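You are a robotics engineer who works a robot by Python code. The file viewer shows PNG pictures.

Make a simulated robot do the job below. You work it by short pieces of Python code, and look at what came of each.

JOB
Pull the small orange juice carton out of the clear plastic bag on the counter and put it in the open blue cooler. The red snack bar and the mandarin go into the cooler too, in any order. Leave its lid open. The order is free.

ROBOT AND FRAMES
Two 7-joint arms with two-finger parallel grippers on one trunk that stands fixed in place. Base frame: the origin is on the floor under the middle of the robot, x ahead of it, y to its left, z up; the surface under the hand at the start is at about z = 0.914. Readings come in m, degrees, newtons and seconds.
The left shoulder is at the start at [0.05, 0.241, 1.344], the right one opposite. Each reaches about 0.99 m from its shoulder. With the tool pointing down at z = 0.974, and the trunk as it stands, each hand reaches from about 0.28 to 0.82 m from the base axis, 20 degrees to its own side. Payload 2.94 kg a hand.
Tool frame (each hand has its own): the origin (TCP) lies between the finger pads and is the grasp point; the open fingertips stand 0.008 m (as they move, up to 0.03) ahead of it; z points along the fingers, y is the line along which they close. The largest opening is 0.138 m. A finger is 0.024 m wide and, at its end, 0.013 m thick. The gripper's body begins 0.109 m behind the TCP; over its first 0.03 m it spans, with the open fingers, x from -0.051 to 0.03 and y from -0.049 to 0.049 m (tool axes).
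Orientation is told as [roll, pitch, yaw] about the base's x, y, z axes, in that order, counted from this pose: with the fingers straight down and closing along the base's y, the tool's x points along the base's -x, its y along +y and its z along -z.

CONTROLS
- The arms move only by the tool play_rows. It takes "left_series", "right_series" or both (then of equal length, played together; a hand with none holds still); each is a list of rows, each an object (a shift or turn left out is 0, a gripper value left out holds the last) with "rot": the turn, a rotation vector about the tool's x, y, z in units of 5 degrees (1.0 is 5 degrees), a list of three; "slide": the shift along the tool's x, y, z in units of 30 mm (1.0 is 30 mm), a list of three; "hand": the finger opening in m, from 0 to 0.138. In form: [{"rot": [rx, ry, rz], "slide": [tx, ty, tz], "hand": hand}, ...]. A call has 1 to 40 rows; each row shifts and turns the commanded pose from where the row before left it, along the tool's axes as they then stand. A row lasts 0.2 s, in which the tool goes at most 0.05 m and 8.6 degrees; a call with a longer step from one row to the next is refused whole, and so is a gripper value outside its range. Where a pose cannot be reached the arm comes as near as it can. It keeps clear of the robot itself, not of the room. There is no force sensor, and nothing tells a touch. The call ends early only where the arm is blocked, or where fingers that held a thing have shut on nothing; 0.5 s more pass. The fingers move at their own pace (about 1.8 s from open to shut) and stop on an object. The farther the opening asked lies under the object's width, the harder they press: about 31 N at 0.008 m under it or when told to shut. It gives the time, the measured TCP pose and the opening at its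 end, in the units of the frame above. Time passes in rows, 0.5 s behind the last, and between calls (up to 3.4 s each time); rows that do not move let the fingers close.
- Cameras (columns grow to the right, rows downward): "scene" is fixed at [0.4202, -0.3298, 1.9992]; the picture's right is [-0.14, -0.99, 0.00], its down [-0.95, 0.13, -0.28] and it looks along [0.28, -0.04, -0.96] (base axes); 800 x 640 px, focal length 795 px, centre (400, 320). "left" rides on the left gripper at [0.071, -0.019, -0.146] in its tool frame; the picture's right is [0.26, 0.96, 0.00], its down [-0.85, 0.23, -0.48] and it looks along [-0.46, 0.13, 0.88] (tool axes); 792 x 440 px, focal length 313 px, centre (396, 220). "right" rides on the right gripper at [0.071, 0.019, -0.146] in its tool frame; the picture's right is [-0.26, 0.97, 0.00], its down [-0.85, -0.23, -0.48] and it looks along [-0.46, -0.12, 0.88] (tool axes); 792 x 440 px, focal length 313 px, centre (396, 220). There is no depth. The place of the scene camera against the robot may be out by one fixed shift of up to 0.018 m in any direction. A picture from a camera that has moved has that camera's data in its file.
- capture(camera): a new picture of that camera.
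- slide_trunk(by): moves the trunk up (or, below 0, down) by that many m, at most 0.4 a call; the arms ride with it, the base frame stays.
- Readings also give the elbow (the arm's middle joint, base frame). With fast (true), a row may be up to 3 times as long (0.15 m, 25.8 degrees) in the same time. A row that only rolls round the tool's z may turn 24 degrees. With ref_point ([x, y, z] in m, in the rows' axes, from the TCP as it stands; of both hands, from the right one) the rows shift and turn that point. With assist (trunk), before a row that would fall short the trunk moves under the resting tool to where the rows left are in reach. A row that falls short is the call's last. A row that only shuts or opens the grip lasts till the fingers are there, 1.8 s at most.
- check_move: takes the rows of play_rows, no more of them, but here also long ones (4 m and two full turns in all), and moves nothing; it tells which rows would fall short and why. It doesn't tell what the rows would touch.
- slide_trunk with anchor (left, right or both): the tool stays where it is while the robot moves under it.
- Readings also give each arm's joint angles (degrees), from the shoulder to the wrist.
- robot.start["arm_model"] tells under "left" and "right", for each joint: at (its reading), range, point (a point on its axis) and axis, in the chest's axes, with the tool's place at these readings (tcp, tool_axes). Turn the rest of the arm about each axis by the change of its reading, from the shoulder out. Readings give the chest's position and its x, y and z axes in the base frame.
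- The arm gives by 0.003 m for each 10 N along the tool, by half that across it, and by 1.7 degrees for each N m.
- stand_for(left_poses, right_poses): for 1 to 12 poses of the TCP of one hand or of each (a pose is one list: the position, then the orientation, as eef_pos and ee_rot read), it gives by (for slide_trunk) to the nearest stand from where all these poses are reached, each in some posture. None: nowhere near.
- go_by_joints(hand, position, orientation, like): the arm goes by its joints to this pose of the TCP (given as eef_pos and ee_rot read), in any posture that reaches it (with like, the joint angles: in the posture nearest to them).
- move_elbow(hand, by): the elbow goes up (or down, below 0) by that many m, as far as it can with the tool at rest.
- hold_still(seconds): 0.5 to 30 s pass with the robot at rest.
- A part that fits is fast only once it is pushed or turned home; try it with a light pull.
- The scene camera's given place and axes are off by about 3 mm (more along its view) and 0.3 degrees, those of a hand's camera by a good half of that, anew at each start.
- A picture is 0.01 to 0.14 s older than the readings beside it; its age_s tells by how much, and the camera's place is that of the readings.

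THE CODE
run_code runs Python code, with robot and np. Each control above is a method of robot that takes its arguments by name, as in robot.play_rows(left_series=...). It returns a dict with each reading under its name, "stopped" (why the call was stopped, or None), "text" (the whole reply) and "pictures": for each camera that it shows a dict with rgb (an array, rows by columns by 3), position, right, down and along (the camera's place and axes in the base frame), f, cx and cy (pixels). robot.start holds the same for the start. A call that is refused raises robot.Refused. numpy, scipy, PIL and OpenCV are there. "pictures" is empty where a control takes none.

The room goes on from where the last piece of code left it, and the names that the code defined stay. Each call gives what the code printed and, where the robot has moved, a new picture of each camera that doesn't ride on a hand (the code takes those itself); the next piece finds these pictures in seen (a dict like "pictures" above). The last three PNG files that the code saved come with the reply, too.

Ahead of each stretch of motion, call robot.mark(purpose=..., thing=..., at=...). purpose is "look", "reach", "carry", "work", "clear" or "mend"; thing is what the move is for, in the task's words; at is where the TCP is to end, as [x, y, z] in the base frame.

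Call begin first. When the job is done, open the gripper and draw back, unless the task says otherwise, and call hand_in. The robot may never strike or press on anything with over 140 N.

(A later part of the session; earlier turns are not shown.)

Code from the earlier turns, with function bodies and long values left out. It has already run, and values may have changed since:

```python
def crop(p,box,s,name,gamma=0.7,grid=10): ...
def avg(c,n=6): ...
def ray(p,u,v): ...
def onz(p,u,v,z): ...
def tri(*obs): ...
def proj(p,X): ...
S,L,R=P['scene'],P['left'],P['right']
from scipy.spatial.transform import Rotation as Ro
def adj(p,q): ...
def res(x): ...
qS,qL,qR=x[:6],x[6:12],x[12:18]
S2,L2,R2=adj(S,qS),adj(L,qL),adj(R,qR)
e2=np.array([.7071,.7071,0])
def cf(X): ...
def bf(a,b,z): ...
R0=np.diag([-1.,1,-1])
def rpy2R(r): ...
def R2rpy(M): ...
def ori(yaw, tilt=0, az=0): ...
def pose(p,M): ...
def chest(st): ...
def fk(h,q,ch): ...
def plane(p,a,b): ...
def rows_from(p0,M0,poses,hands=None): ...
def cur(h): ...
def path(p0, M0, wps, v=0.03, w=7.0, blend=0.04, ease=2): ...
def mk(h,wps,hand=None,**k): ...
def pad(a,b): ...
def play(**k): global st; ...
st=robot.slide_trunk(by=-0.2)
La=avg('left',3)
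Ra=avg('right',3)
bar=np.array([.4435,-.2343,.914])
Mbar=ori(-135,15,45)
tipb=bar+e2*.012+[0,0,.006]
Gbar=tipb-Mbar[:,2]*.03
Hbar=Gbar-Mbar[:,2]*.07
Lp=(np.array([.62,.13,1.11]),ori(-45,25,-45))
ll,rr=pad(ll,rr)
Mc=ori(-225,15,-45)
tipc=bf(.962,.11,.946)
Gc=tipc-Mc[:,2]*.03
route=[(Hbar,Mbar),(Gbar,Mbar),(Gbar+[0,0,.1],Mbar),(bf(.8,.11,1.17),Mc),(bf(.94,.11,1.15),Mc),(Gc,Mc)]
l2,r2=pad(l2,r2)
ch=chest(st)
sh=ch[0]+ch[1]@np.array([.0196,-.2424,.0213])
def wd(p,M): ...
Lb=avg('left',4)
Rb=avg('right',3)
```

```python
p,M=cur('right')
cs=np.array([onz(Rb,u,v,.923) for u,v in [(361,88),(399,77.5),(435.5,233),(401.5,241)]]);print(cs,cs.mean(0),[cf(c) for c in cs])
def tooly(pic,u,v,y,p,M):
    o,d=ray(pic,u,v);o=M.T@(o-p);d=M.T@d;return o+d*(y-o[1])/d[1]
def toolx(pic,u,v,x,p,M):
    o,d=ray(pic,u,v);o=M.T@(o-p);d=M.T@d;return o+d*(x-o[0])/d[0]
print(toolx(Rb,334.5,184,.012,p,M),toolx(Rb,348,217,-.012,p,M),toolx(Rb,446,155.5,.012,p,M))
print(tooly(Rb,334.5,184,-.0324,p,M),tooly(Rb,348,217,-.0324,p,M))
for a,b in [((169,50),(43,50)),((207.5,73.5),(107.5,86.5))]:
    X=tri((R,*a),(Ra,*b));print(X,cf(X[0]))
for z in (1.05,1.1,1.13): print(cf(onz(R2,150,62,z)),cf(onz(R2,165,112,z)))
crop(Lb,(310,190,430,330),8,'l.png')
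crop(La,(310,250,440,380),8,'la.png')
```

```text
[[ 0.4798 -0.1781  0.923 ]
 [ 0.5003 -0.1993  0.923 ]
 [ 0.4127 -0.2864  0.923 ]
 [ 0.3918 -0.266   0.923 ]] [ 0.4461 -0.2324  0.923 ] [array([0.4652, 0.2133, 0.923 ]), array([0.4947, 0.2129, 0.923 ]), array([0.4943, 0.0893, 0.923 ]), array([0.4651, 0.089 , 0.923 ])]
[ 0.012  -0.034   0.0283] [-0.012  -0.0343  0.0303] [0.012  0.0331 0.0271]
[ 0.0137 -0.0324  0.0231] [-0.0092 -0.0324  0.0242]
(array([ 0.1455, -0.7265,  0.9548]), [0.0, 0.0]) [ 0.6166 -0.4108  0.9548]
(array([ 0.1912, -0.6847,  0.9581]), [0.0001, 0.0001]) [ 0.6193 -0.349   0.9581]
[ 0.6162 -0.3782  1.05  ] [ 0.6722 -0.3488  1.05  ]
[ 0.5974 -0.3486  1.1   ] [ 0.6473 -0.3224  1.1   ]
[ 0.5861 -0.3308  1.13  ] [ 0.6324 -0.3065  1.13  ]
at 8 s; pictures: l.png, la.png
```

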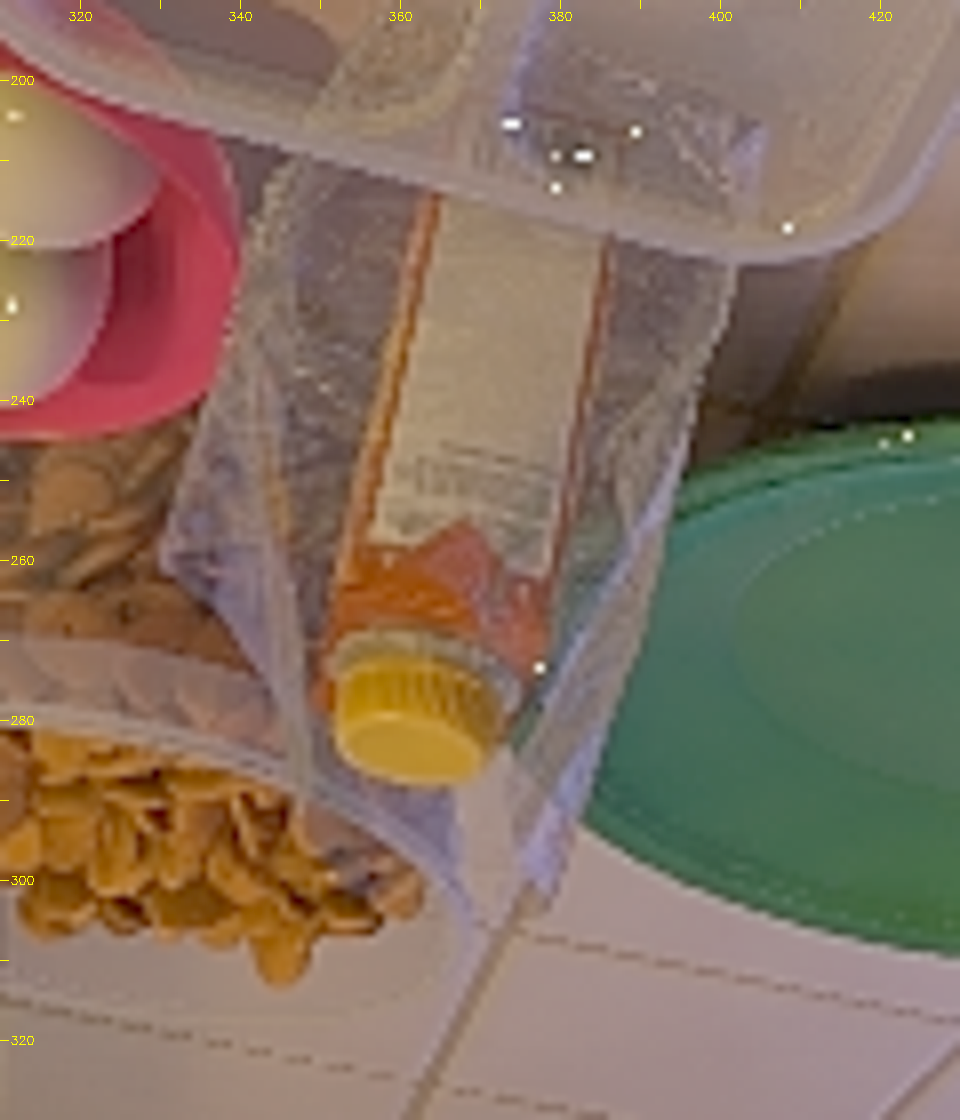

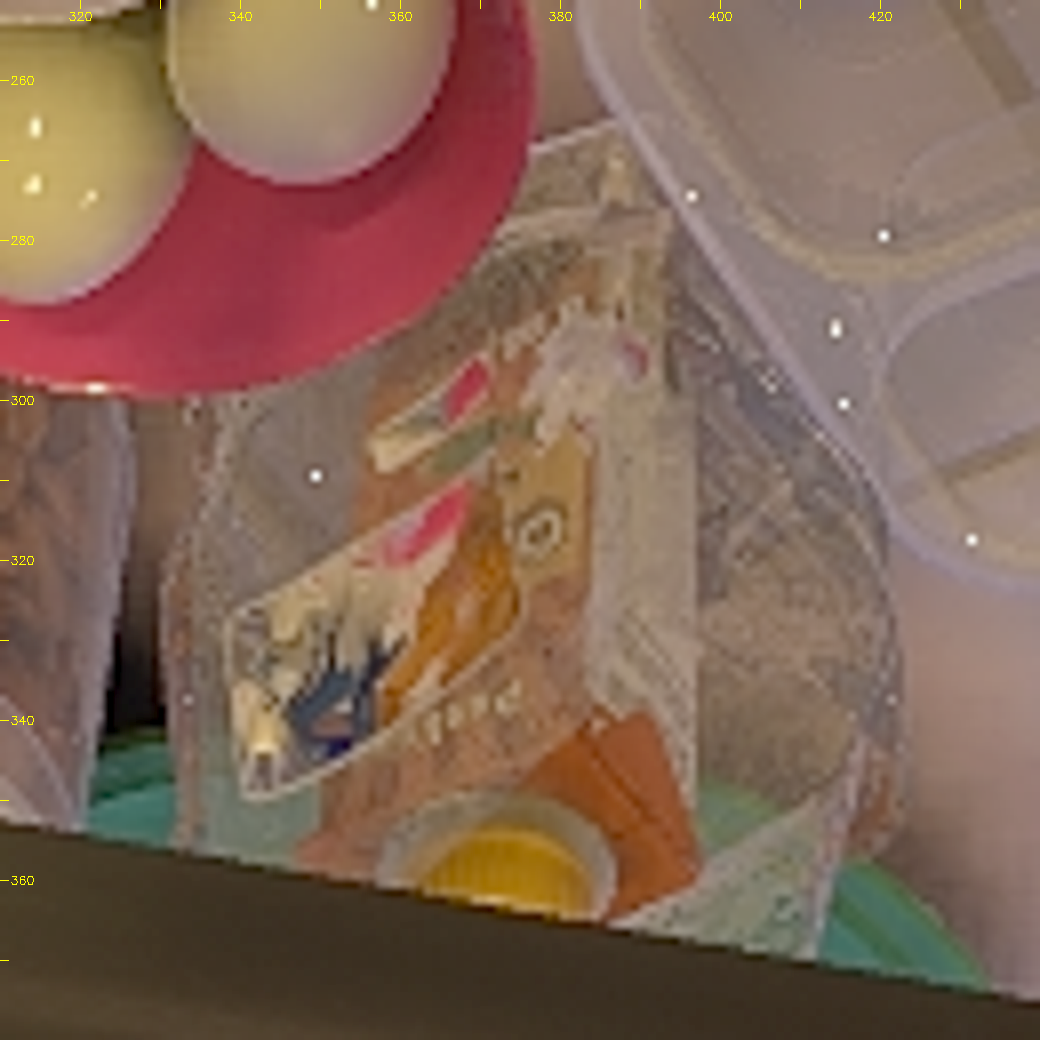

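```python
bar=np.array([.4458,-.2326,.914])
Gbar=bar+e2*.013+[0,0,.0065]-Mbar[:,2]*.03
robot.mark(purpose='reach',thing='red snack bar',at=[float(v) for v in Gbar])
rr=mk('right',[(Gbar,Mbar)],v=.018)+[{'hand':.023}]
play(right_series=rr)
Rc=avg('right',2);crop(Rc,(200,0,640,400),2,'r.png',grid=20)
# clearance of the arm to cabinet / wall / toaster for the carry
def boxd(P,lo,hi): return np.linalg.norm(np.maximum(np.maximum(np.array(lo)-P,P-np.array(hi)),0),axis=-1)
def elbow(w,sw):
    d=w-sh;D=np.linalg.norm(d);u=d/D;l1,l2=.392,.349
    x=min((l1*l1-l2*l2+D*D)/(2*D),l1);r=max(np.sqrt(l1*l1-x*x),.03)
    out=np.cross(u,[0,0,1]);out/=np.linalg.norm(out);up=np.cross(out,u)
    return sh+u*x+r*(np.cos(np.radians(sw))*out+np.sin(np.radians(sw))*up)
def clear(ps):
    for sw in(-30,0,30):
        m=[]
        for p,M in ps:
            w=p-.257*M[:,2];e=elbow(w,sw);Pp=np.array([cf(e+(w-e)*t) for t in np.linspace(0,1,15)])
            m.append([boxd(Pp,(.655,-2,1.39),(2,-.09,3)).min(),boxd(Pp,(.968,-2,0),(2,-.023,3)).min(),boxd(Pp,(.63,-.5,0),(.9,-.32,1.1)).min(),-np.linalg.norm(w-sh)])
        print(sw,'cabinet, wall, toaster, -reach',np.min(m,0))
Mc=ori(-225,15,-45);Mc2=ori(-225,24,-45)
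p,M=cur('right')
wps=[(p+[0,0,.06],ori(-140,15,40)),(bf(.74,.19,1.16),ori(-200,22,-20)),(bf(.945,.135,1.158),Mc2)]
ps=path(p,M,wps,v=.033,blend=.07);clear(ps)
print([tuple(cf(q[0]).round(3)) for q in ps])
```

```text
time: 10.0
left_eef_pos: [0.62, 0.13, 1.1092]
left_ee_rot: [-0.2, -24.8, -44.9]
left_opening: 0.1381
left_joint angles: [90.4, 65.1, -46.6, 114.7, 97.5, -88.3, 27.6]
left_elbow: [0.3688, 0.4869, 1.2]
right_eef_pos: [0.4491, -0.2298, 0.95]
right_ee_rot: [-0.4, 15.1, -135.2]
right_opening: 0.0336
right_joint angles: [61.3, 84.2, -38.7, 125.8, -83.9, 83.0, 12.7]
right_elbow: [0.2478, -0.5841, 1.1513]
right joints allow a turn about the tool's z of: [160.0, -180.0]
trunk travel left (down, up): [-0.291, 0.443]
chest position: [0.0471, -0.0007, 1.1195]
chest axes: [[0.9916, 0.0, -0.1291], [0.0, 1.0, 0.0001], [0.1291, -0.0001, 0.9916]]
-30 cabinet, wall, toaster, -reach [ 0.1419  0.2031  0.1393 -0.7177]
0 cabinet, wall, toaster, -reach [ 0.0835  0.2031  0.1206 -0.7177]
30 cabinet, wall, toaster, -reach [ 0.0635  0.2031  0.2752 -0.7177]
[(np.float64(0.48), np.float64(0.155), np.float64(0.961)), (np.float64(0.48), np.float64(0.155), np.float64(0.982)), (np.float64(0.488), np.float64(0.156), np.float64(1.009)), (np.float64(0.511), np.float64(0.159), np.float64(1.028)), (np.float64(0.538), np.float64(0.163), np.float64(1.044)), (np.float64(0.566), np.float64(0.167), np.float64(1.059)), (np.float64(0.593), np.float64(0.17), np.float64(1.075)), (np.float64(0.621), np.float64(0.174), np.float64(1.091)), (np.float64(0.648), np.float64(0.178), np.float64(1.107)), (np.float64(0.676), np.float64(0.181), np.float64(1.123)), (np.float64(0.703), np.float64(0.184), np.float64(1.137)), (np.float64(0.732), np.float64(0.184), np.float64(1.148)), (np.float64(0.761), np.float64(0.181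), np.float64(1.155)), (np.float64(0.791), np.float64(0.176), np.float64(1.159)), (np.float64(0.822), np.float64(0.168), np.float64(1.159)), (np.float64(0.853), np.float64(0.16), np.float64(1.159)), (np.float64(0.883), np.float64(0.152), np.float64(1.159)), (np.float64(0.914), np.float64(0.143), np.float64(1.158)), (np.float64(0.935), np.float64(0.138), np.float64(1.158)), (np.float64(0.945), np.float64(0.135), np.float64(1.158))]
at 10 s; pictures: scene, r.png
```

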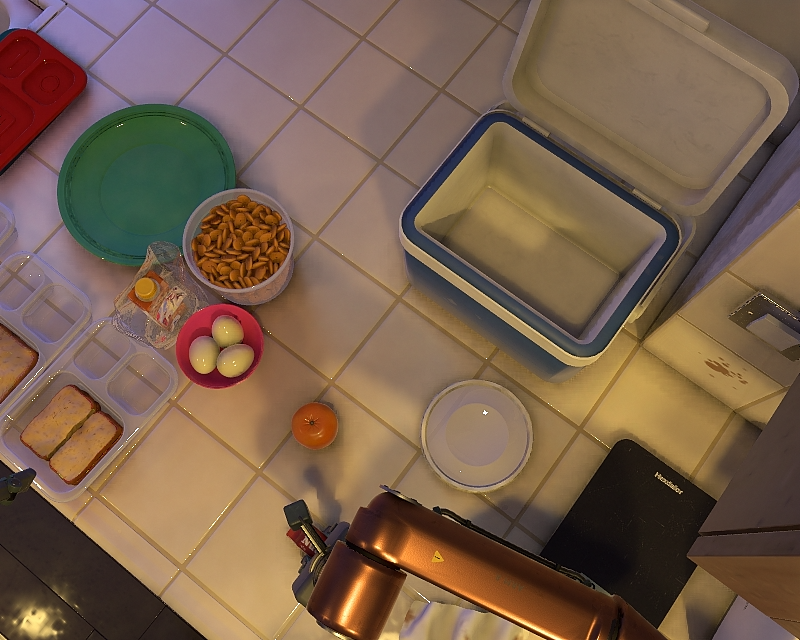

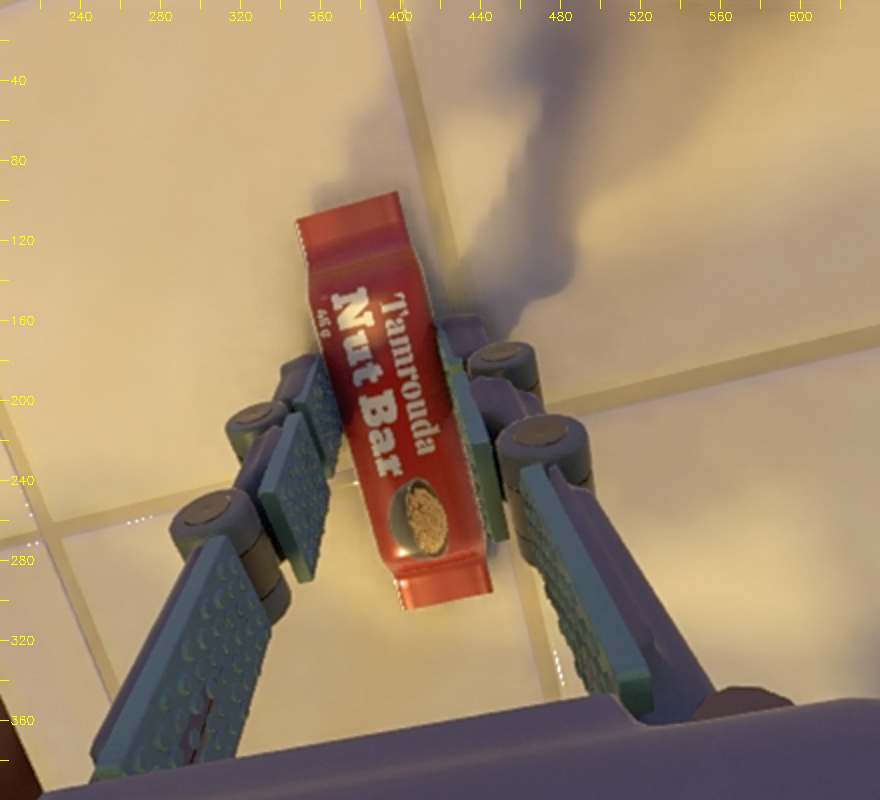

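```python
for b,t,az in [(.19,22,-20),(.23,22,-35),(.25,22,-45),(.23,25,-45)]:
    wps=[(p+[0,0,.06],ori(-140,15,40)),(bf(.77,b,1.163),ori(-180+az,t,az)),(bf(.945,.135,1.163),Mc2)]
    ps=path(p,M,wps,v=.033,blend=.07);print(b,t,az,len(ps));clear(ps)
```

```text
0.19 22 -20 20
-30 cabinet, wall, toaster, -reach [ 0.1401  0.2031  0.1393 -0.7195]
0 cabinet, wall, toaster, -reach [ 0.0826  0.2031  0.1206 -0.7195]
30 cabinet, wall, toaster, -reach [ 0.064   0.2031  0.2752 -0.7195]
0.23 22 -35 21
-30 cabinet, wall, toaster, -reach [ 0.1425  0.2031  0.1393 -0.7195]
0 cabinet, wall, toaster, -reach [ 0.1013  0.2031  0.1207 -0.7195]
30 cabinet, wall, toaster, -reach [ 0.0798  0.2031  0.2752 -0.7195]
0.25 22 -45 23
-30 cabinet, wall, toaster, -reach [ 0.1425  0.2031  0.1393 -0.7195]
0 cabinet, wall, toaster, -reach [ 0.1075  0.2031  0.1207 -0.7195]
30 cabinet, wall, toaster, -reach [ 0.0879  0.2031  0.2752 -0.7195]
0.23 25 -45 23
-30 cabinet, wall, toaster, -reach [ 0.1425  0.2031  0.1392 -0.7195]
0 cabinet, wall, toaster, -reach [ 0.1037  0.2031  0.1206 -0.7195]
30 cabinet, wall, toaster, -reach [ 0.0822  0.2031  0.2751 -0.7195]
at 10 s; pictures: none, as the robot has not moved
```

```python
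wps=[(p+[0,0,.06],ori(-140,15,40)),(bf(.77,.24,1.163),ori(-215,22,-35)),(bf(.945,.135,1.163),Mc2)]
rr=mk('right',wps,v=.033,blend=.07)
c=robot.check_move(right_series=rr)['text'];print(c)
if c.startswith('every'):
    robot.mark(purpose='carry',thing='red snack bar',at=[float(v) for v in Gc])
    play(right_series=rr)
    Rd=avg('right',4);crop(Rd,(0,0,792,440),2,'r.png',grid=20)
```

```text
every row is in reach
time: 14.8
left_eef_pos: [0.6201, 0.1299, 1.1092]
left_ee_rot: [-0.2, -24.8, -44.9]
left_opening: 0.1381
left_joint angles: [90.6, 65.2, -46.8, 114.7, 97.6, -88.2, 27.6]
left_elbow: [0.3688, 0.4869, 1.2]
right_eef_pos: [0.7655, -0.5714, 1.1657]
right_ee_rot: [-0.2, 24.5, 135.0]
right_opening: 0.0336
right_joint angles: [104.4, 64.0, -57.1, 29.5, -117.0, 95.8, 28.6]
right_elbow: [0.3704, -0.4592, 1.2609]
right joints allow a turn about the tool's z of: [140.0, -200.0]
trunk travel left (down, up): [-0.291, 0.443]
chest position: [0.0473, -0.0008, 1.1194]
chest axes: [[0.9916, 0.0, -0.1293], [0.0, 1.0, 0.0002], [0.1293, -0.0002, 0.9916]]
at 15 s; pictures: scene, r.png
```

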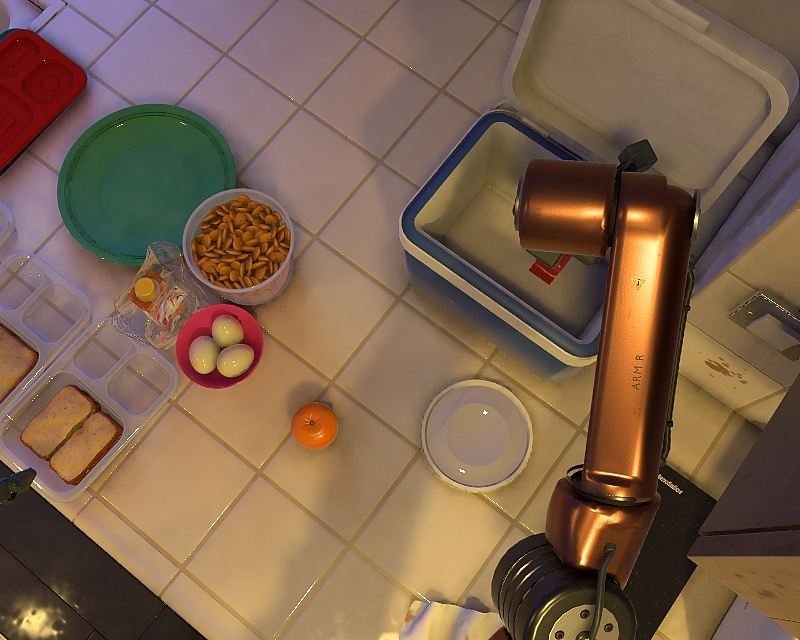

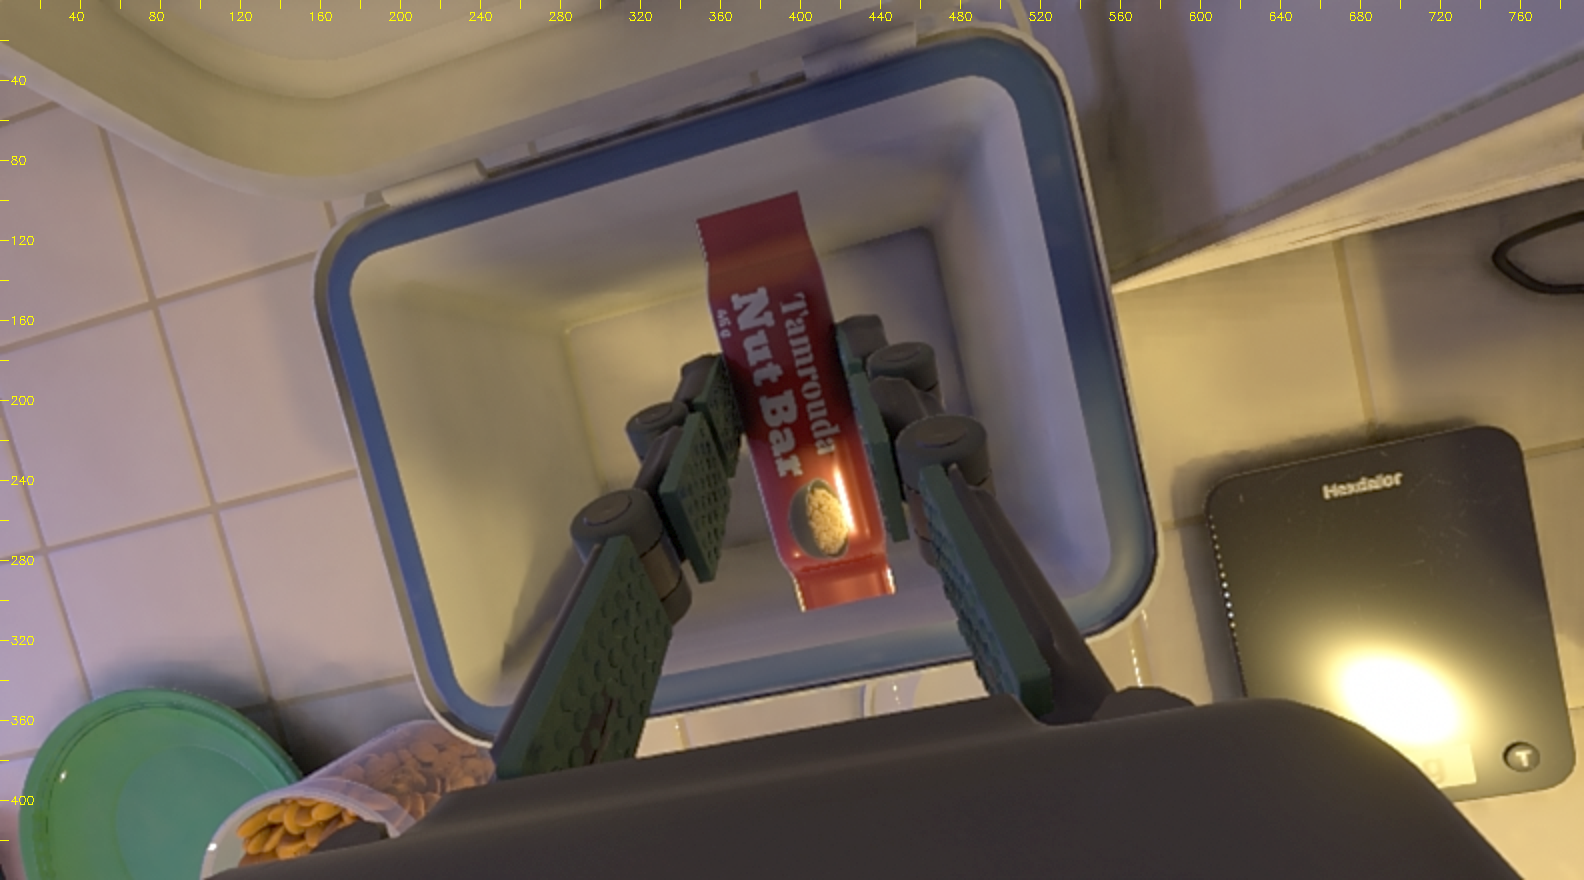

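```python
Sd=adj(seen['scene'],qS)
ch=chest(st);pp,MM,pts=fk('right',st['right_joint angles'],ch);print(pp,[cf(x) for x in pts[3:6]],[proj(Sd,x) for x in pts[3:6]])
for u,v,z in [(700,215,1.40),(690,185,1.40),(650,172,1.40),(515,205,1.40),(688,300,1.36),(675,400,1.32),(662,490,1.29),(590,490,1.29),(610,300,1.36),(640,620,1.26),(492,590,1.26)]: print((u,v),cf(onz(Sd,u,v,z)))
for nm,Rx in (('raw',Rd),):
    for s,r in [((487.5,186),(283.5,164.5)),((620,273),(466,113)),((522,119),(191,95)),((659,209),(458,22))]:
        X=tri((S2,*s),(Rx,*r));print(nm,cf(X[0]),X[1])
    print('rim',[cf(onz(Rx,u,v,1.092)) for u,v in [(330,86),(531,160),(199,245),(400,322)]])
    for z in (.93,.94,.95):print('floor',[cf(onz(Rx,u,v,z)) for u,v in [(283.5,164.5),(466,113),(375,273)]])
crop(Rd,(240,70,560,350),4,'r.png',gamma=.6)
```

```text
[ 0.7655 -0.5708  1.1658] [array([ 0.5877, -0.0618,  1.2618]), array([ 0.6902, -0.033 ,  1.3052]), array([0.8381, 0.1367, 1.3996])] [array([561.1682, 603.1733]), array([610.1445, 483.7104]), array([564.0859, 201.2806])]
(700, 215) [0.8953 0.0413 1.4   ]
(690, 185) [0.9135 0.062  1.4   ]
(650, 172) [0.9035 0.0947 1.4   ]
(515, 205) [0.8106 0.1669 1.4   ]
(688, 300) [0.8461 0.0065 1.36  ]
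(675, 400) [ 0.7808 -0.0364  1.32  ]
(662, 490) [ 0.7167 -0.0744  1.29  ]
(590, 490) [ 0.6784 -0.0243  1.29  ]
(610, 300) [0.8061 0.059  1.36  ]
(640, 620) [ 0.6181 -0.1245  1.26  ]
(492, 590) [ 0.56   -0.0075  1.26  ]
raw [1.0303 0.2911 0.933 ] [0.0022, 0.0022]
raw [1.0305 0.0575 0.9406] [0.0032, 0.0032]
raw [1.0636 0.278  1.0929] [0.0048, 0.0048]
raw [1.0658 0.0689 1.0812] [0.0012, 0.0012]
rim [array([1.0451, 0.1708, 1.092 ]), array([0.9556, 0.0424, 1.092 ]), array([0.9535, 0.3092, 1.092 ]), array([0.8585, 0.1623, 1.092 ])]
floor [array([1.0325, 0.2944, 0.93  ]), array([1.0344, 0.053 , 0.93  ]), array([0.8664, 0.2106, 0.93  ])]
floor [array([1.0304, 0.2899, 0.94  ]), array([1.0323, 0.0546, 0.94  ]), array([0.8685, 0.2083, 0.94  ])]
floor [array([1.0283, 0.2854, 0.95  ]), array([1.0301, 0.0562, 0.95  ]), array([0.8706, 0.2059, 0.95  ])]
at 15 s; pictures: r.png
```

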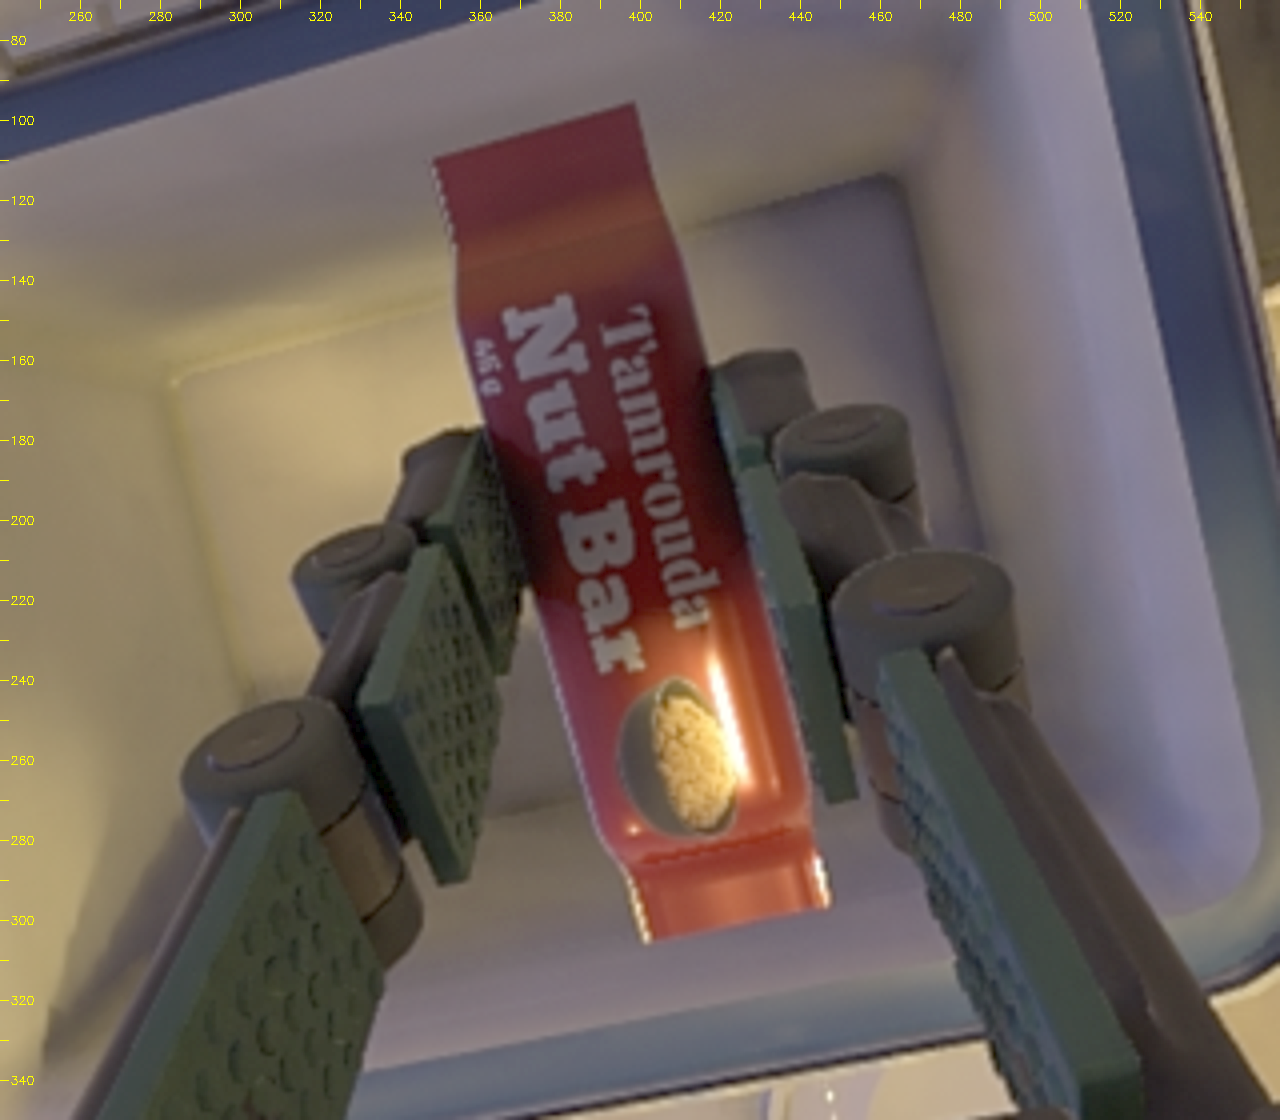

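```python
def edge(pa,a1,a2,pb,uvs):
    o,n=plane(pa,a1,a2);out=[]
    for uv in uvs:
        o2,d=ray(pb,*uv);out.append(cf(o2+d*((o-o2)@n)/(d@n)))
    return out
for z in (.93,.94,.95):
    print(z,'S',[cf(onz(S2,u,v,z))[:2] for u,v in [(464,212),(600,307),(555,229)]],'R',[cf(onz(Rd,u,v,z))[:2] for u,v in [(292,203),(477,165),(320,151.5),(440,119)]])
print([cf(onz(Rd,u,v,.914)) for u,v in [(76.5,151),(107,254),(22,276),(557,143)]])
print([cf(onz(S2,u,v,.914)) for u,v in [(381,161.5),(315.5,236),(441,90),(642,345)]])
print(edge(Rd,(290,161),(455,114.5),S2,[(500,193),(555,229),(610,266)]))
```

```text
0.93 S [array([0.9749, 0.2931]), array([0.9734, 0.0547]), array([1.0335, 0.1721])] R [array([0.9811, 0.2964]), array([0.9703, 0.054 ]), array([1.0362, 0.2421]), array([1.0357, 0.0848])]
0.94 S [array([0.9707, 0.291 ]), array([0.9693, 0.0549]), array([1.0288, 0.1712])] R [array([0.9803, 0.2919]), array([0.9697, 0.0556]), array([1.034 , 0.2389]), array([1.0335, 0.0856])]
0.95 S [array([0.9666, 0.289 ]), array([0.9651, 0.0551]), array([1.0241, 0.1703])] R [array([0.9795, 0.2873]), array([0.9692, 0.0571]), array([1.0318, 0.2358]), array([1.0313, 0.0864])]
[array([1.1341, 0.6055, 0.914 ]), array([0.9769, 0.6055, 0.914 ]), array([0.9762, 0.7624, 0.914 ]), array([ 0.9734, -0.0479,  0.914 ])]
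[array([0.9725, 0.4453, 0.914 ]), array([0.8178, 0.4474, 0.914 ]), array([1.1273, 0.4468, 0.914 ]), array([ 0.9688, -0.0236,  0.914 ])]
[array([1.0374, 0.271 , 0.918 ]), array([1.0372, 0.1728, 0.922 ]), array([1.0381, 0.0773, 0.9208])]
at 15 s; pictures: none, as the robot has not moved
```

```python
FL=.937
Gc=bf(.9615,.113,FL+.0365)
wps=[(bf(.955,.118,1.07),ori(-225,19,-45)),(Gc,Mc)]
print([wd(*w) for w in wps])
rr=mk('right',wps,v=.022,ease=3)
c=robot.check_move(right_series=rr)['text'];print(c)
if c.startswith('every'):
    robot.mark(purpose='carry',thing='red snack bar',at=[float(v) for v in Gc])
    play(right_series=rr);print(Gc)
    Re=avg('right',4);crop(Re,(0,0,792,440),2,'r.png',grid=20)
```

```text
[0.715, 0.719]
every row is in reach
time: 17.6
left_eef_pos: [0.6198, 0.1303, 1.1095]
left_ee_rot: [-0.2, -24.8, -44.9]
left_opening: 0.1381
left_joint angles: [90.6, 65.2, -46.8, 114.7, 97.6, -88.2, 27.5]
left_elbow: [0.3692, 0.4883, 1.2029]
right_eef_pos: [0.7571, -0.6014, 0.977]
right_ee_rot: [0.1, 15.4, 135.0]
right_opening: 0.0336
right_joint angles: [85.4, 64.4, -54.7, 30.3, -108.0, 87.8, 28.2]
right_elbow: [0.3699, -0.4925, 1.1703]
right joints allow a turn about the tool's z of: [140.0, -200.0]
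trunk travel left (down, up): [-0.291, 0.443]
chest position: [0.0469, -0.0005, 1.1195]
chest axes: [[0.9917, -0.0001, -0.1288], [0.0001, 1.0, -0.0001], [0.1288, 0.0001, 0.9917]]
[ 0.7598 -0.6     0.9735]
at 18 s; pictures: scene, r.png
```

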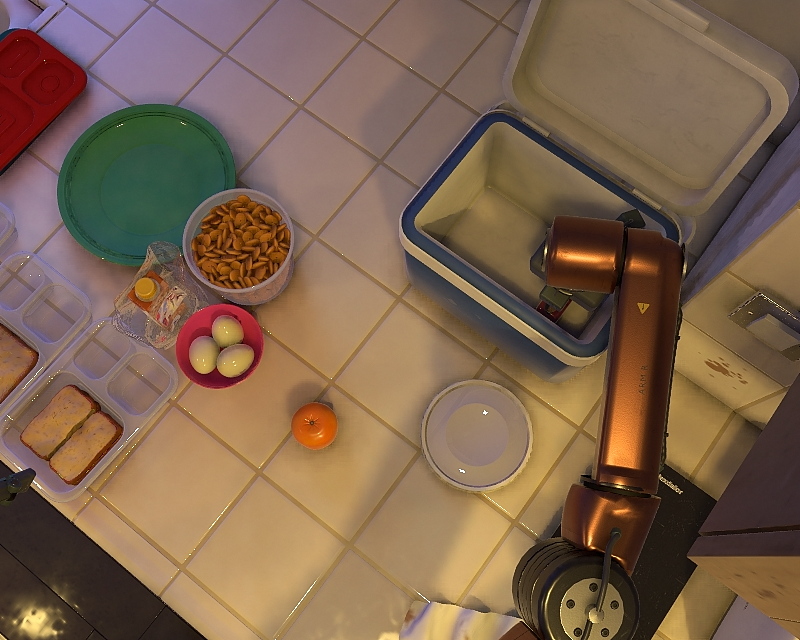

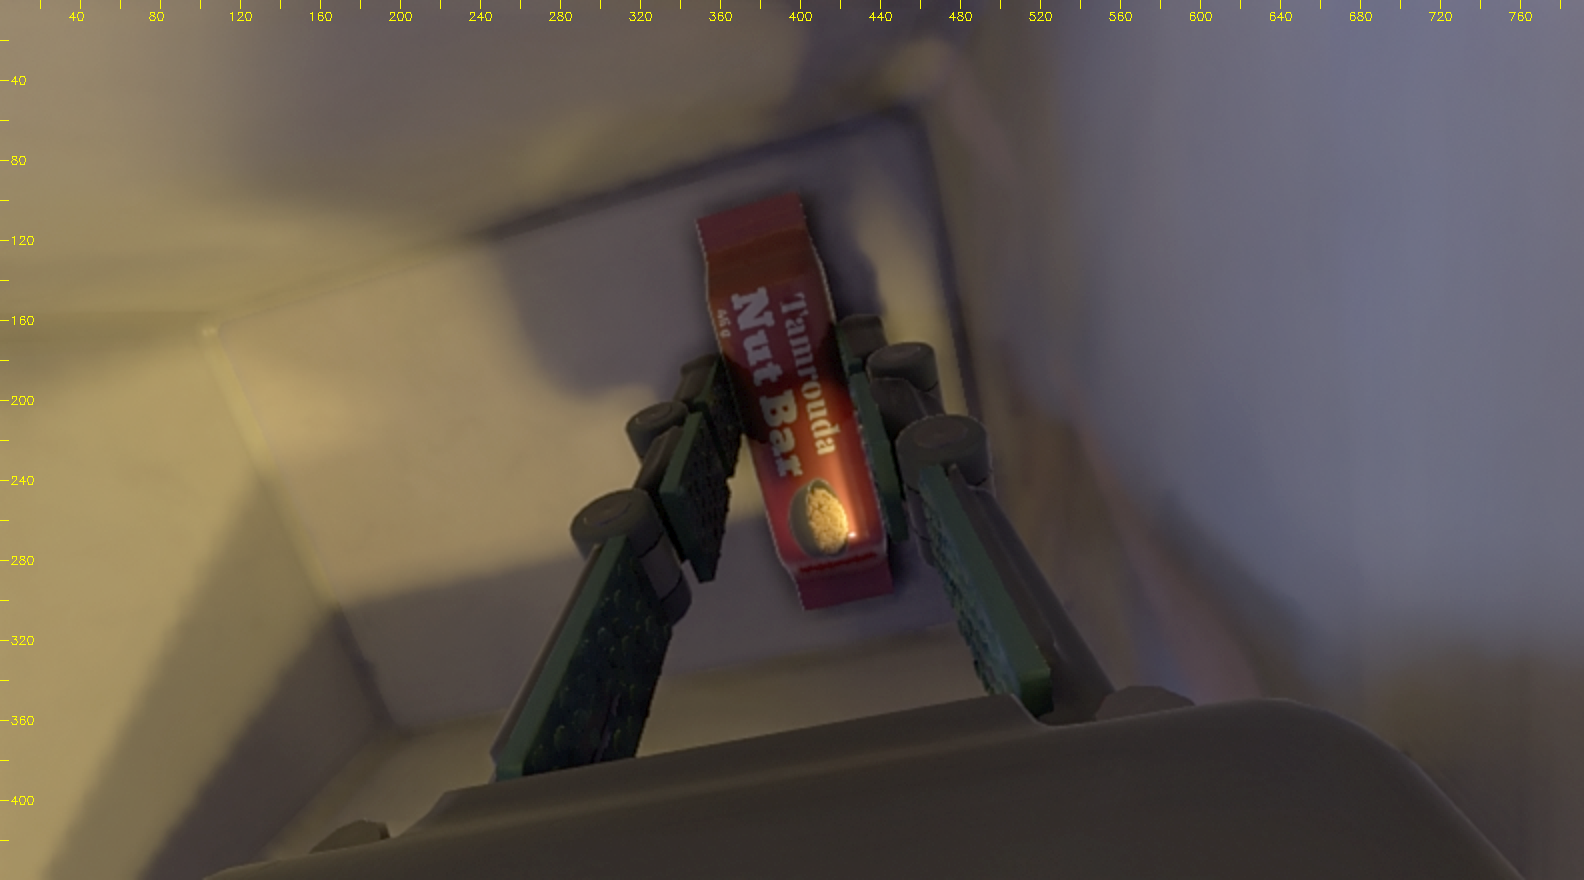

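```python
r=robot.capture(camera='right');print(r['text'])
for a,b in [((283.5,164.5),(106,163)),((466,113),(459,53))]:
    X=tri((Rd,*a),(Re,*b));print(cf(X[0]),X[1])
for z in (.93,.94,.95):
    print(z,[cf(onz(Re,u,v,z))[:2] for u,v in [(170,310),(480,170),(330,91),(400,326)]])
p,M=cur('right');print(M.T@(Re['position']-p), rpy2R(robot.start['right_ee_rot']).T@(R['position']-robot.start['right_eef_pos']))
```

```text
taken
[1.0302 0.2896 0.9406] [0.0, 0.0]
[1.0675 0.0292 0.7799] [0.0007, 0.0007]
0.93 [array([0.9188, 0.3026]), array([0.9656, 0.0565]), array([1.0357, 0.1359]), array([0.8687, 0.1339])]
0.94 [array([0.9223, 0.2922]), array([0.9668, 0.0582]), array([1.0335, 0.1336]), array([0.8747, 0.1317])]
0.95 [array([0.9258, 0.2818]), array([0.9681, 0.0599]), array([1.0313, 0.1314]), array([0.8807, 0.1296])]
[ 0.0709  0.0197 -0.1431] [ 0.0721  0.0187 -0.1442]
at 18 s; pictures: none, as the robot has not moved
```

```python
FL=.940
MNT={}
for h,pic in (('left',L),('right',R)):
    p0=np.array(robot.start[h+'_eef_pos']);M0=rpy2R(robot.start[h+'_ee_rot'])
    Cm=np.array([pic['right'],pic['down'],pic['along']]).T
    MNT[h]=(M0.T@(pic['position']-p0),M0.T@Cm)
def tcp_of(h,pic):
    Cm=np.array([pic['right'],pic['down'],pic['along']]).T
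    M=Ro.from_matrix(Cm@MNT[h][1].T).as_matrix();return pic['position']-M@MNT[h][0],M
for pic in (Ra,Rb,Rc,Rd,Re):
    a,b=tcp_of('right',pic);print(a,R2rpy(b))
Sx=dict(S2);Sx['position']=S2['position']+np.array([0,0,.2])
pl=np.array(robot.start['left_eef_pos'])
for a,b in [((43,311),(132,374)),((72,329),(155,389))]:
    X=tri((S2,*a),(Sx,*b));print(R0@(X[0]-pl),X[1])
# mandarin
for pic,uvs in [(S2,[(291,426),(338,426),(314.5,402),(314.5,449.5)]),(L2,[(268,95),(311.5,97),(289,73),(291,117)]),(La,[(191,118),(265,125)])]:
    X=np.array([onz(pic,u,v,.938) for u,v in uvs]);print(X.mean(0),np.linalg.norm(X[0]-X[1]))
print(tri((La,221,126.5),(Ra,561.5,295.7),(L,287.4,98),(R,516.5,228.3)))
crop(S,(0,280,220,540),4,'s.png',gamma=.5)
```

```text
[ 0.31   -0.4064  1.1667] [-0.0178 -0.0553 -0.0806]
[ 0.4313 -0.2452  1.0162] [  -0.1484   14.8966 -134.9105]
[ 0.4479 -0.2298  0.9491] [  -0.4978   15.1732 -135.37  ]
[ 0.7629 -0.5707  1.1652] [ -0.3422  24.503  134.9221]
[ 0.7559 -0.6009  0.9757] [ -0.1355  15.2994 135.0292]
[-0.0458 -0.0148 -0.1506] [0.0005, 0.0005]
[-0.0258 -0.039  -0.1609] [0.0007, 0.0007]
[ 0.6117 -0.2338  0.938 ] 0.06295937097610388
[ 0.612  -0.2345  0.938 ] 0.06562150541651814
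[ 0.6155 -0.2374  0.938 ] 0.06994302873032789
(array([ 0.6132, -0.2334,  0.9571]), [0.0025, 0.002, 0.0015, 0.0026])
at 18 s; pictures: s.png
```

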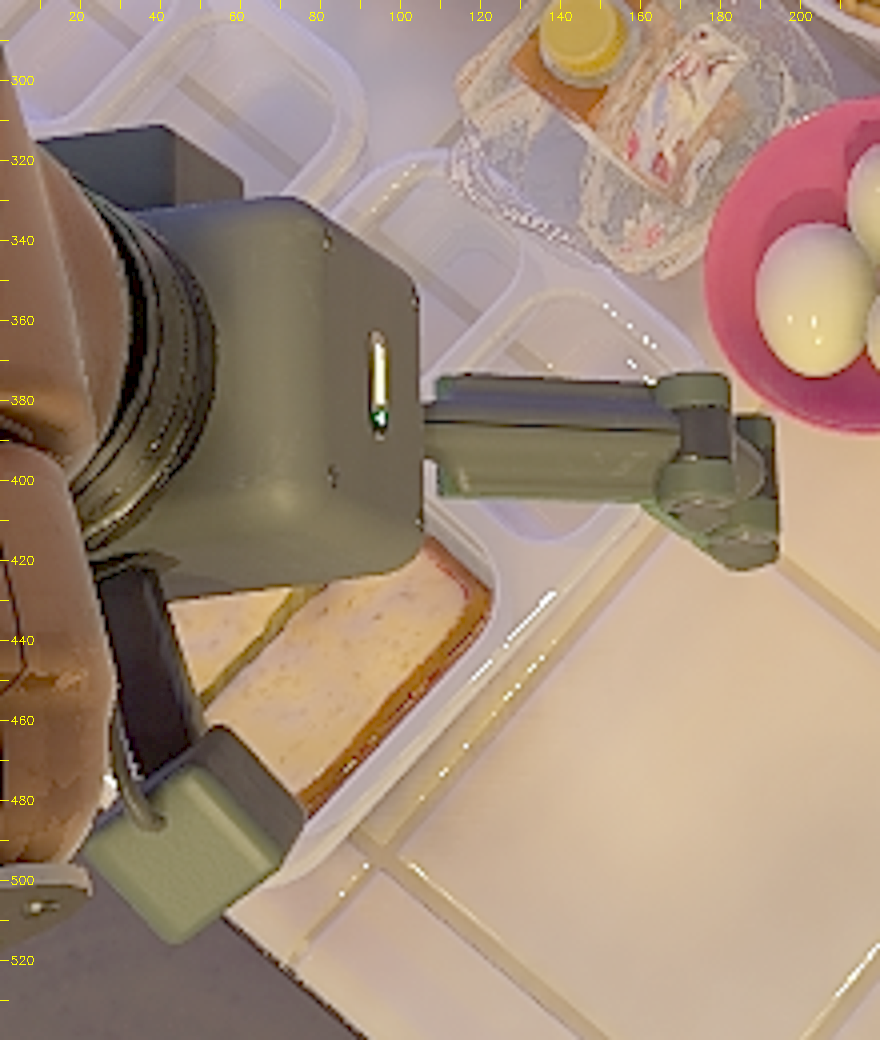

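```python
man=np.array([.6125,-.234,.938]);Mm=ori(-205,25,-25)
Gm=man-Mm[:,2]*.015;Hm=Gm+[0,0,.075]
p,M=cur('right')
wps=[(bf(.953,.12,1.07),ori(-225,19,-45)),(bf(.93,.15,1.16),ori(-222,25,-42)),(bf(.76,.25,1.155),ori(-212,25,-32)),(Hm,Mm)]
ps=path(p,M,wps,v=.033,blend=.05);clear(ps);print(np.array([cf(q[0]) for q in ps]))
hands=[None]*len(ps);k=next(i for i,q in enumerate(ps) if q[0][2]>1.14);hands[k]=.095
rr=[{'hand':.052}]+rows_from(p,M,ps,hands)
c=robot.check_move(right_series=rr)['text'];print(c)
if c.startswith('every'):
    robot.mark(purpose='clear',thing='red snack bar',at=[float(v) for v in p])
    play(right_series=rr[:1])
    robot.mark(purpose='reach',thing='mandarin',at=[float(v) for v in Gm])
    play(right_series=rr[1:]);print(Hm)
    Rf=avg('right',3);crop(Rf,(0,0,792,440),2,'r.png',grid=20)
```

```text
-30 cabinet, wall, toaster, -reach [ 0.154   0.1557  0.2492 -0.7154]
0 cabinet, wall, toaster, -reach [ 0.1047  0.1554  0.2476 -0.7154]
30 cabinet, wall, toaster, -reach [ 0.08    0.1557  0.279  -0.7154]
[[0.9597 0.1112 0.9874]
 [0.958  0.1134 1.0083]
 [0.9553 0.117  1.0395]
 [0.951  0.1226 1.0701]
 [0.9451 0.1302 1.0999]
 [0.9371 0.1399 1.128 ]
 [0.9234 0.1517 1.1476]
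 [0.9032 0.1654 1.1575]
 [0.8772 0.1811 1.1584]
 [0.8499 0.1971 1.1576]
 [0.8227 0.2131 1.1568]
 [0.7955 0.2289 1.1558]
 [0.7689 0.2416 1.1505]
 [0.7429 0.2499 1.1394]
 [0.7176 0.2539 1.1225]
 [0.6926 0.2562 1.1033]
 [0.6676 0.2585 1.0841]
 [0.6426 0.2608 1.065 ]
 [0.6176 0.2632 1.0458]
 [0.6009 0.2647 1.033 ]
 [0.5926 0.2655 1.0266]]
every row is in reach
time: 18.4
left_eef_pos: [0.62, 0.1301, 1.1093]
left_ee_rot: [-0.2, -24.8, -44.9]
left_opening: 0.1381
left_joint angles: [90.6, 65.2, -46.8, 114.7, 97.6, -88.2, 27.6]
left_elbow: [0.3692, 0.4883, 1.2029]
right_eef_pos: [0.7569, -0.601, 0.9746]
right_ee_rot: [0.1, 14.9, 135.1]
right_opening: 0.0518
right_joint angles: [85.7, 64.0, -54.8, 29.3, -108.1, 88.0, 27.7]
right_elbow: [0.3718, -0.4845, 1.1731]
right joints allow a turn about the tool's z of: [140.0, -200.0]
trunk travel left (down, up): [-0.291, 0.443]
chest position: [0.0472, -0.0007, 1.1194]
chest axes: [[0.9916, 0.0, -0.1292], [0.0, 1.0, 0.0], [0.1292, 0.0, 0.9916]]
time: 23.2
left_eef_pos: [0.62, 0.1299, 1.1093]
left_ee_rot: [-0.2, -24.8, -44.9]
left_opening: 0.1381
left_joint angles: [90.5, 65.2, -46.8, 114.7, 97.5, -88.1, 27.5]
left_elbow: [0.3692, 0.4883, 1.2029]
right_eef_pos: [0.6077, -0.2316, 1.0268]
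right_ee_rot: [-0.1, 24.6, 154.8]
right_opening: 0.095
right_joint angles: [87.6, 65.9, -52.8, 104.4, -104.0, 102.4, 78.8]
right_elbow: [0.3654, -0.4935, 1.1862]
right joints allow a turn about the tool's z of: [90.0, -250.0]
trunk travel left (down, up): [-0.291, 0.443]
chest position: [0.047, -0.0007, 1.1199]
chest axes: [[0.9917, 0.0, -0.1287], [0.0, 1.0, 0.0001], [0.1287, -0.0001, 0.9917]]
[ 0.6068 -0.2313  1.0266]
at 23 s; pictures: scene, r.png
```

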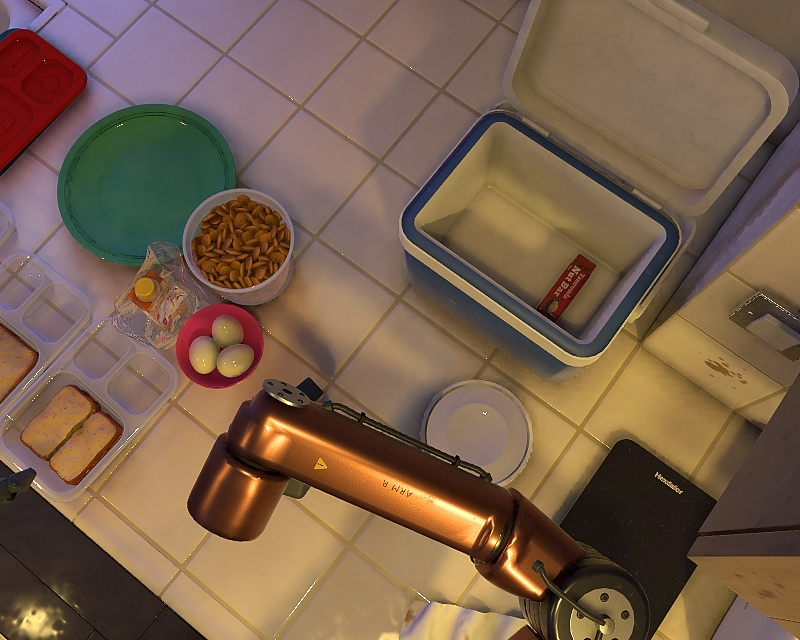

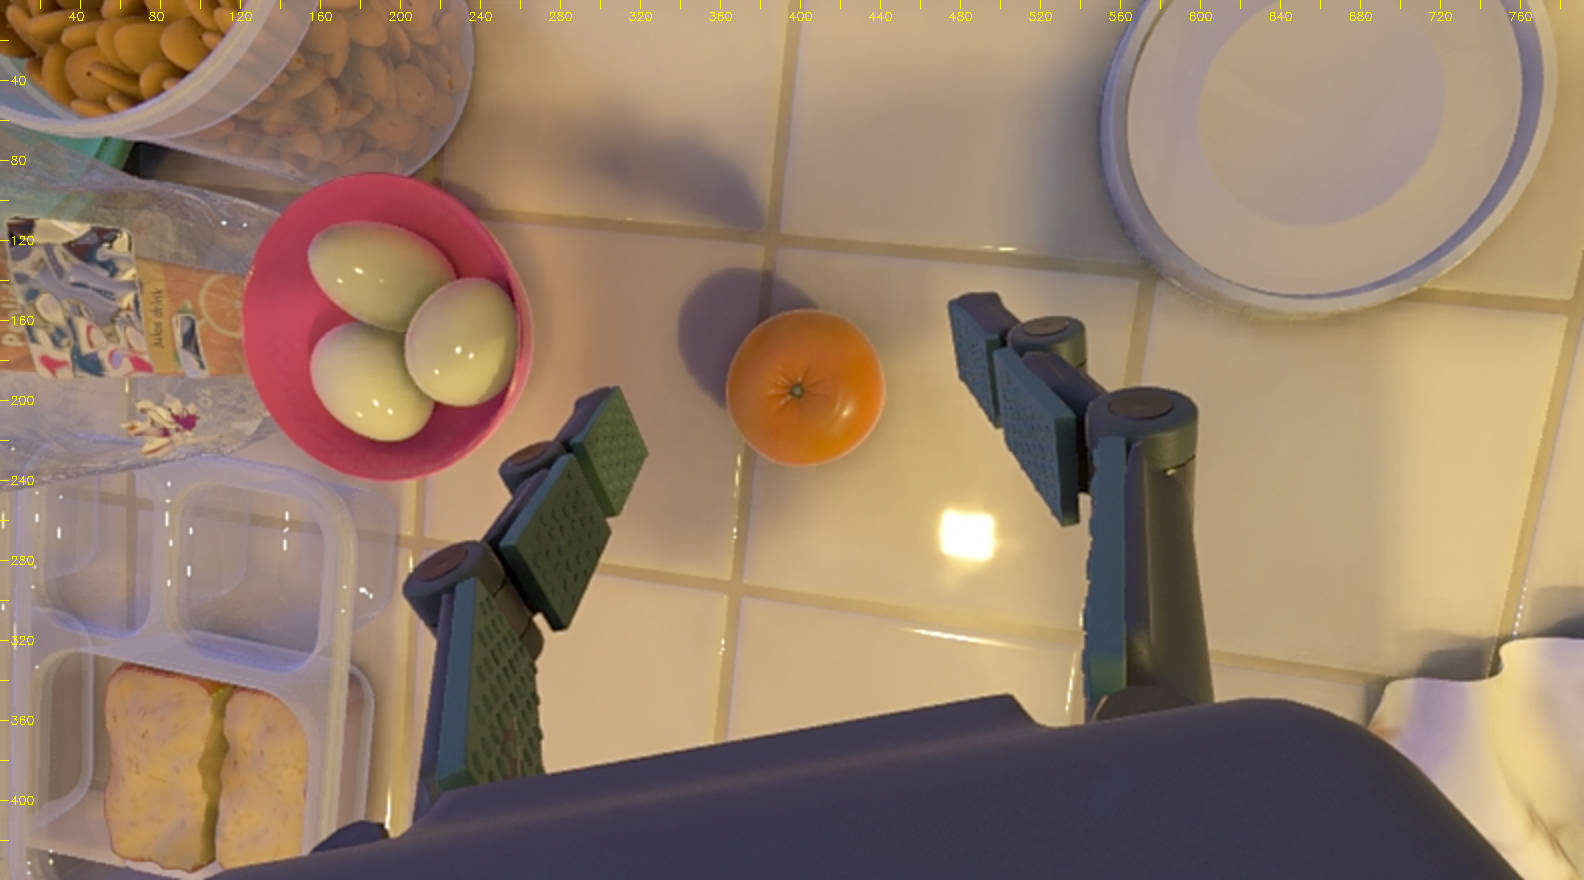

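```python
X=np.array([onz(Rf,u,v,.938) for u,v in [(363,194),(442.5,194),(403,154.7),(403,232.5)]]);print(X.mean(0),np.linalg.norm(X[0]-X[1]))
print(tri((Rf,398.5,195.5),(Ra,561.5,295.7),(La,221,126.5)))
m2=X.mean(0)
assert np.linalg.norm(m2-man)<.008
man=m2;Gm=man-Mm[:,2]*.015
robot.mark(purpose='reach',thing='mandarin',at=[float(v) for v in Gm])
play(right_series=mk('right',[(Gm,Mm)],v=.019)+[{'hand':.057}]);print(Gm)
Rg=avg('right',2);crop(Rg,(200,0,640,400),2,'r.png',grid=20)
```

```text
[ 0.6162 -0.2332  0.938 ] 0.06352879395218884
(array([ 0.6152, -0.2331,  0.9553]), [0.0021, 0.0022, 0.0026])
time: 25.6
left_eef_pos: [0.62, 0.1301, 1.1092]
left_ee_rot: [-0.2, -24.8, -44.9]
left_opening: 0.1381
left_joint angles: [90.5, 65.2, -46.8, 114.7, 97.5, -88.1, 27.5]
left_elbow: [0.3692, 0.4883, 1.2029]
right_eef_pos: [0.6118, -0.2281, 0.9515]
right_ee_rot: [0.3, 25.1, 155.2]
right_opening: 0.0589
right_joint angles: [81.4, 64.4, -55.8, 107.1, -110.2, 97.2, 81.8]
right_elbow: [0.3647, -0.4976, 1.1516]
right joints allow a turn about the tool's z of: [100.0, -250.0]
trunk travel left (down, up): [-0.291, 0.443]
chest position: [0.047, -0.0006, 1.1199]
chest axes: [[0.9917, 0.0, -0.1287], [0.0, 1.0, 0.0], [0.1287, 0.0, 0.9917]]
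[ 0.6105 -0.2305  0.9516]
at 26 s; pictures: scene, r.png
```

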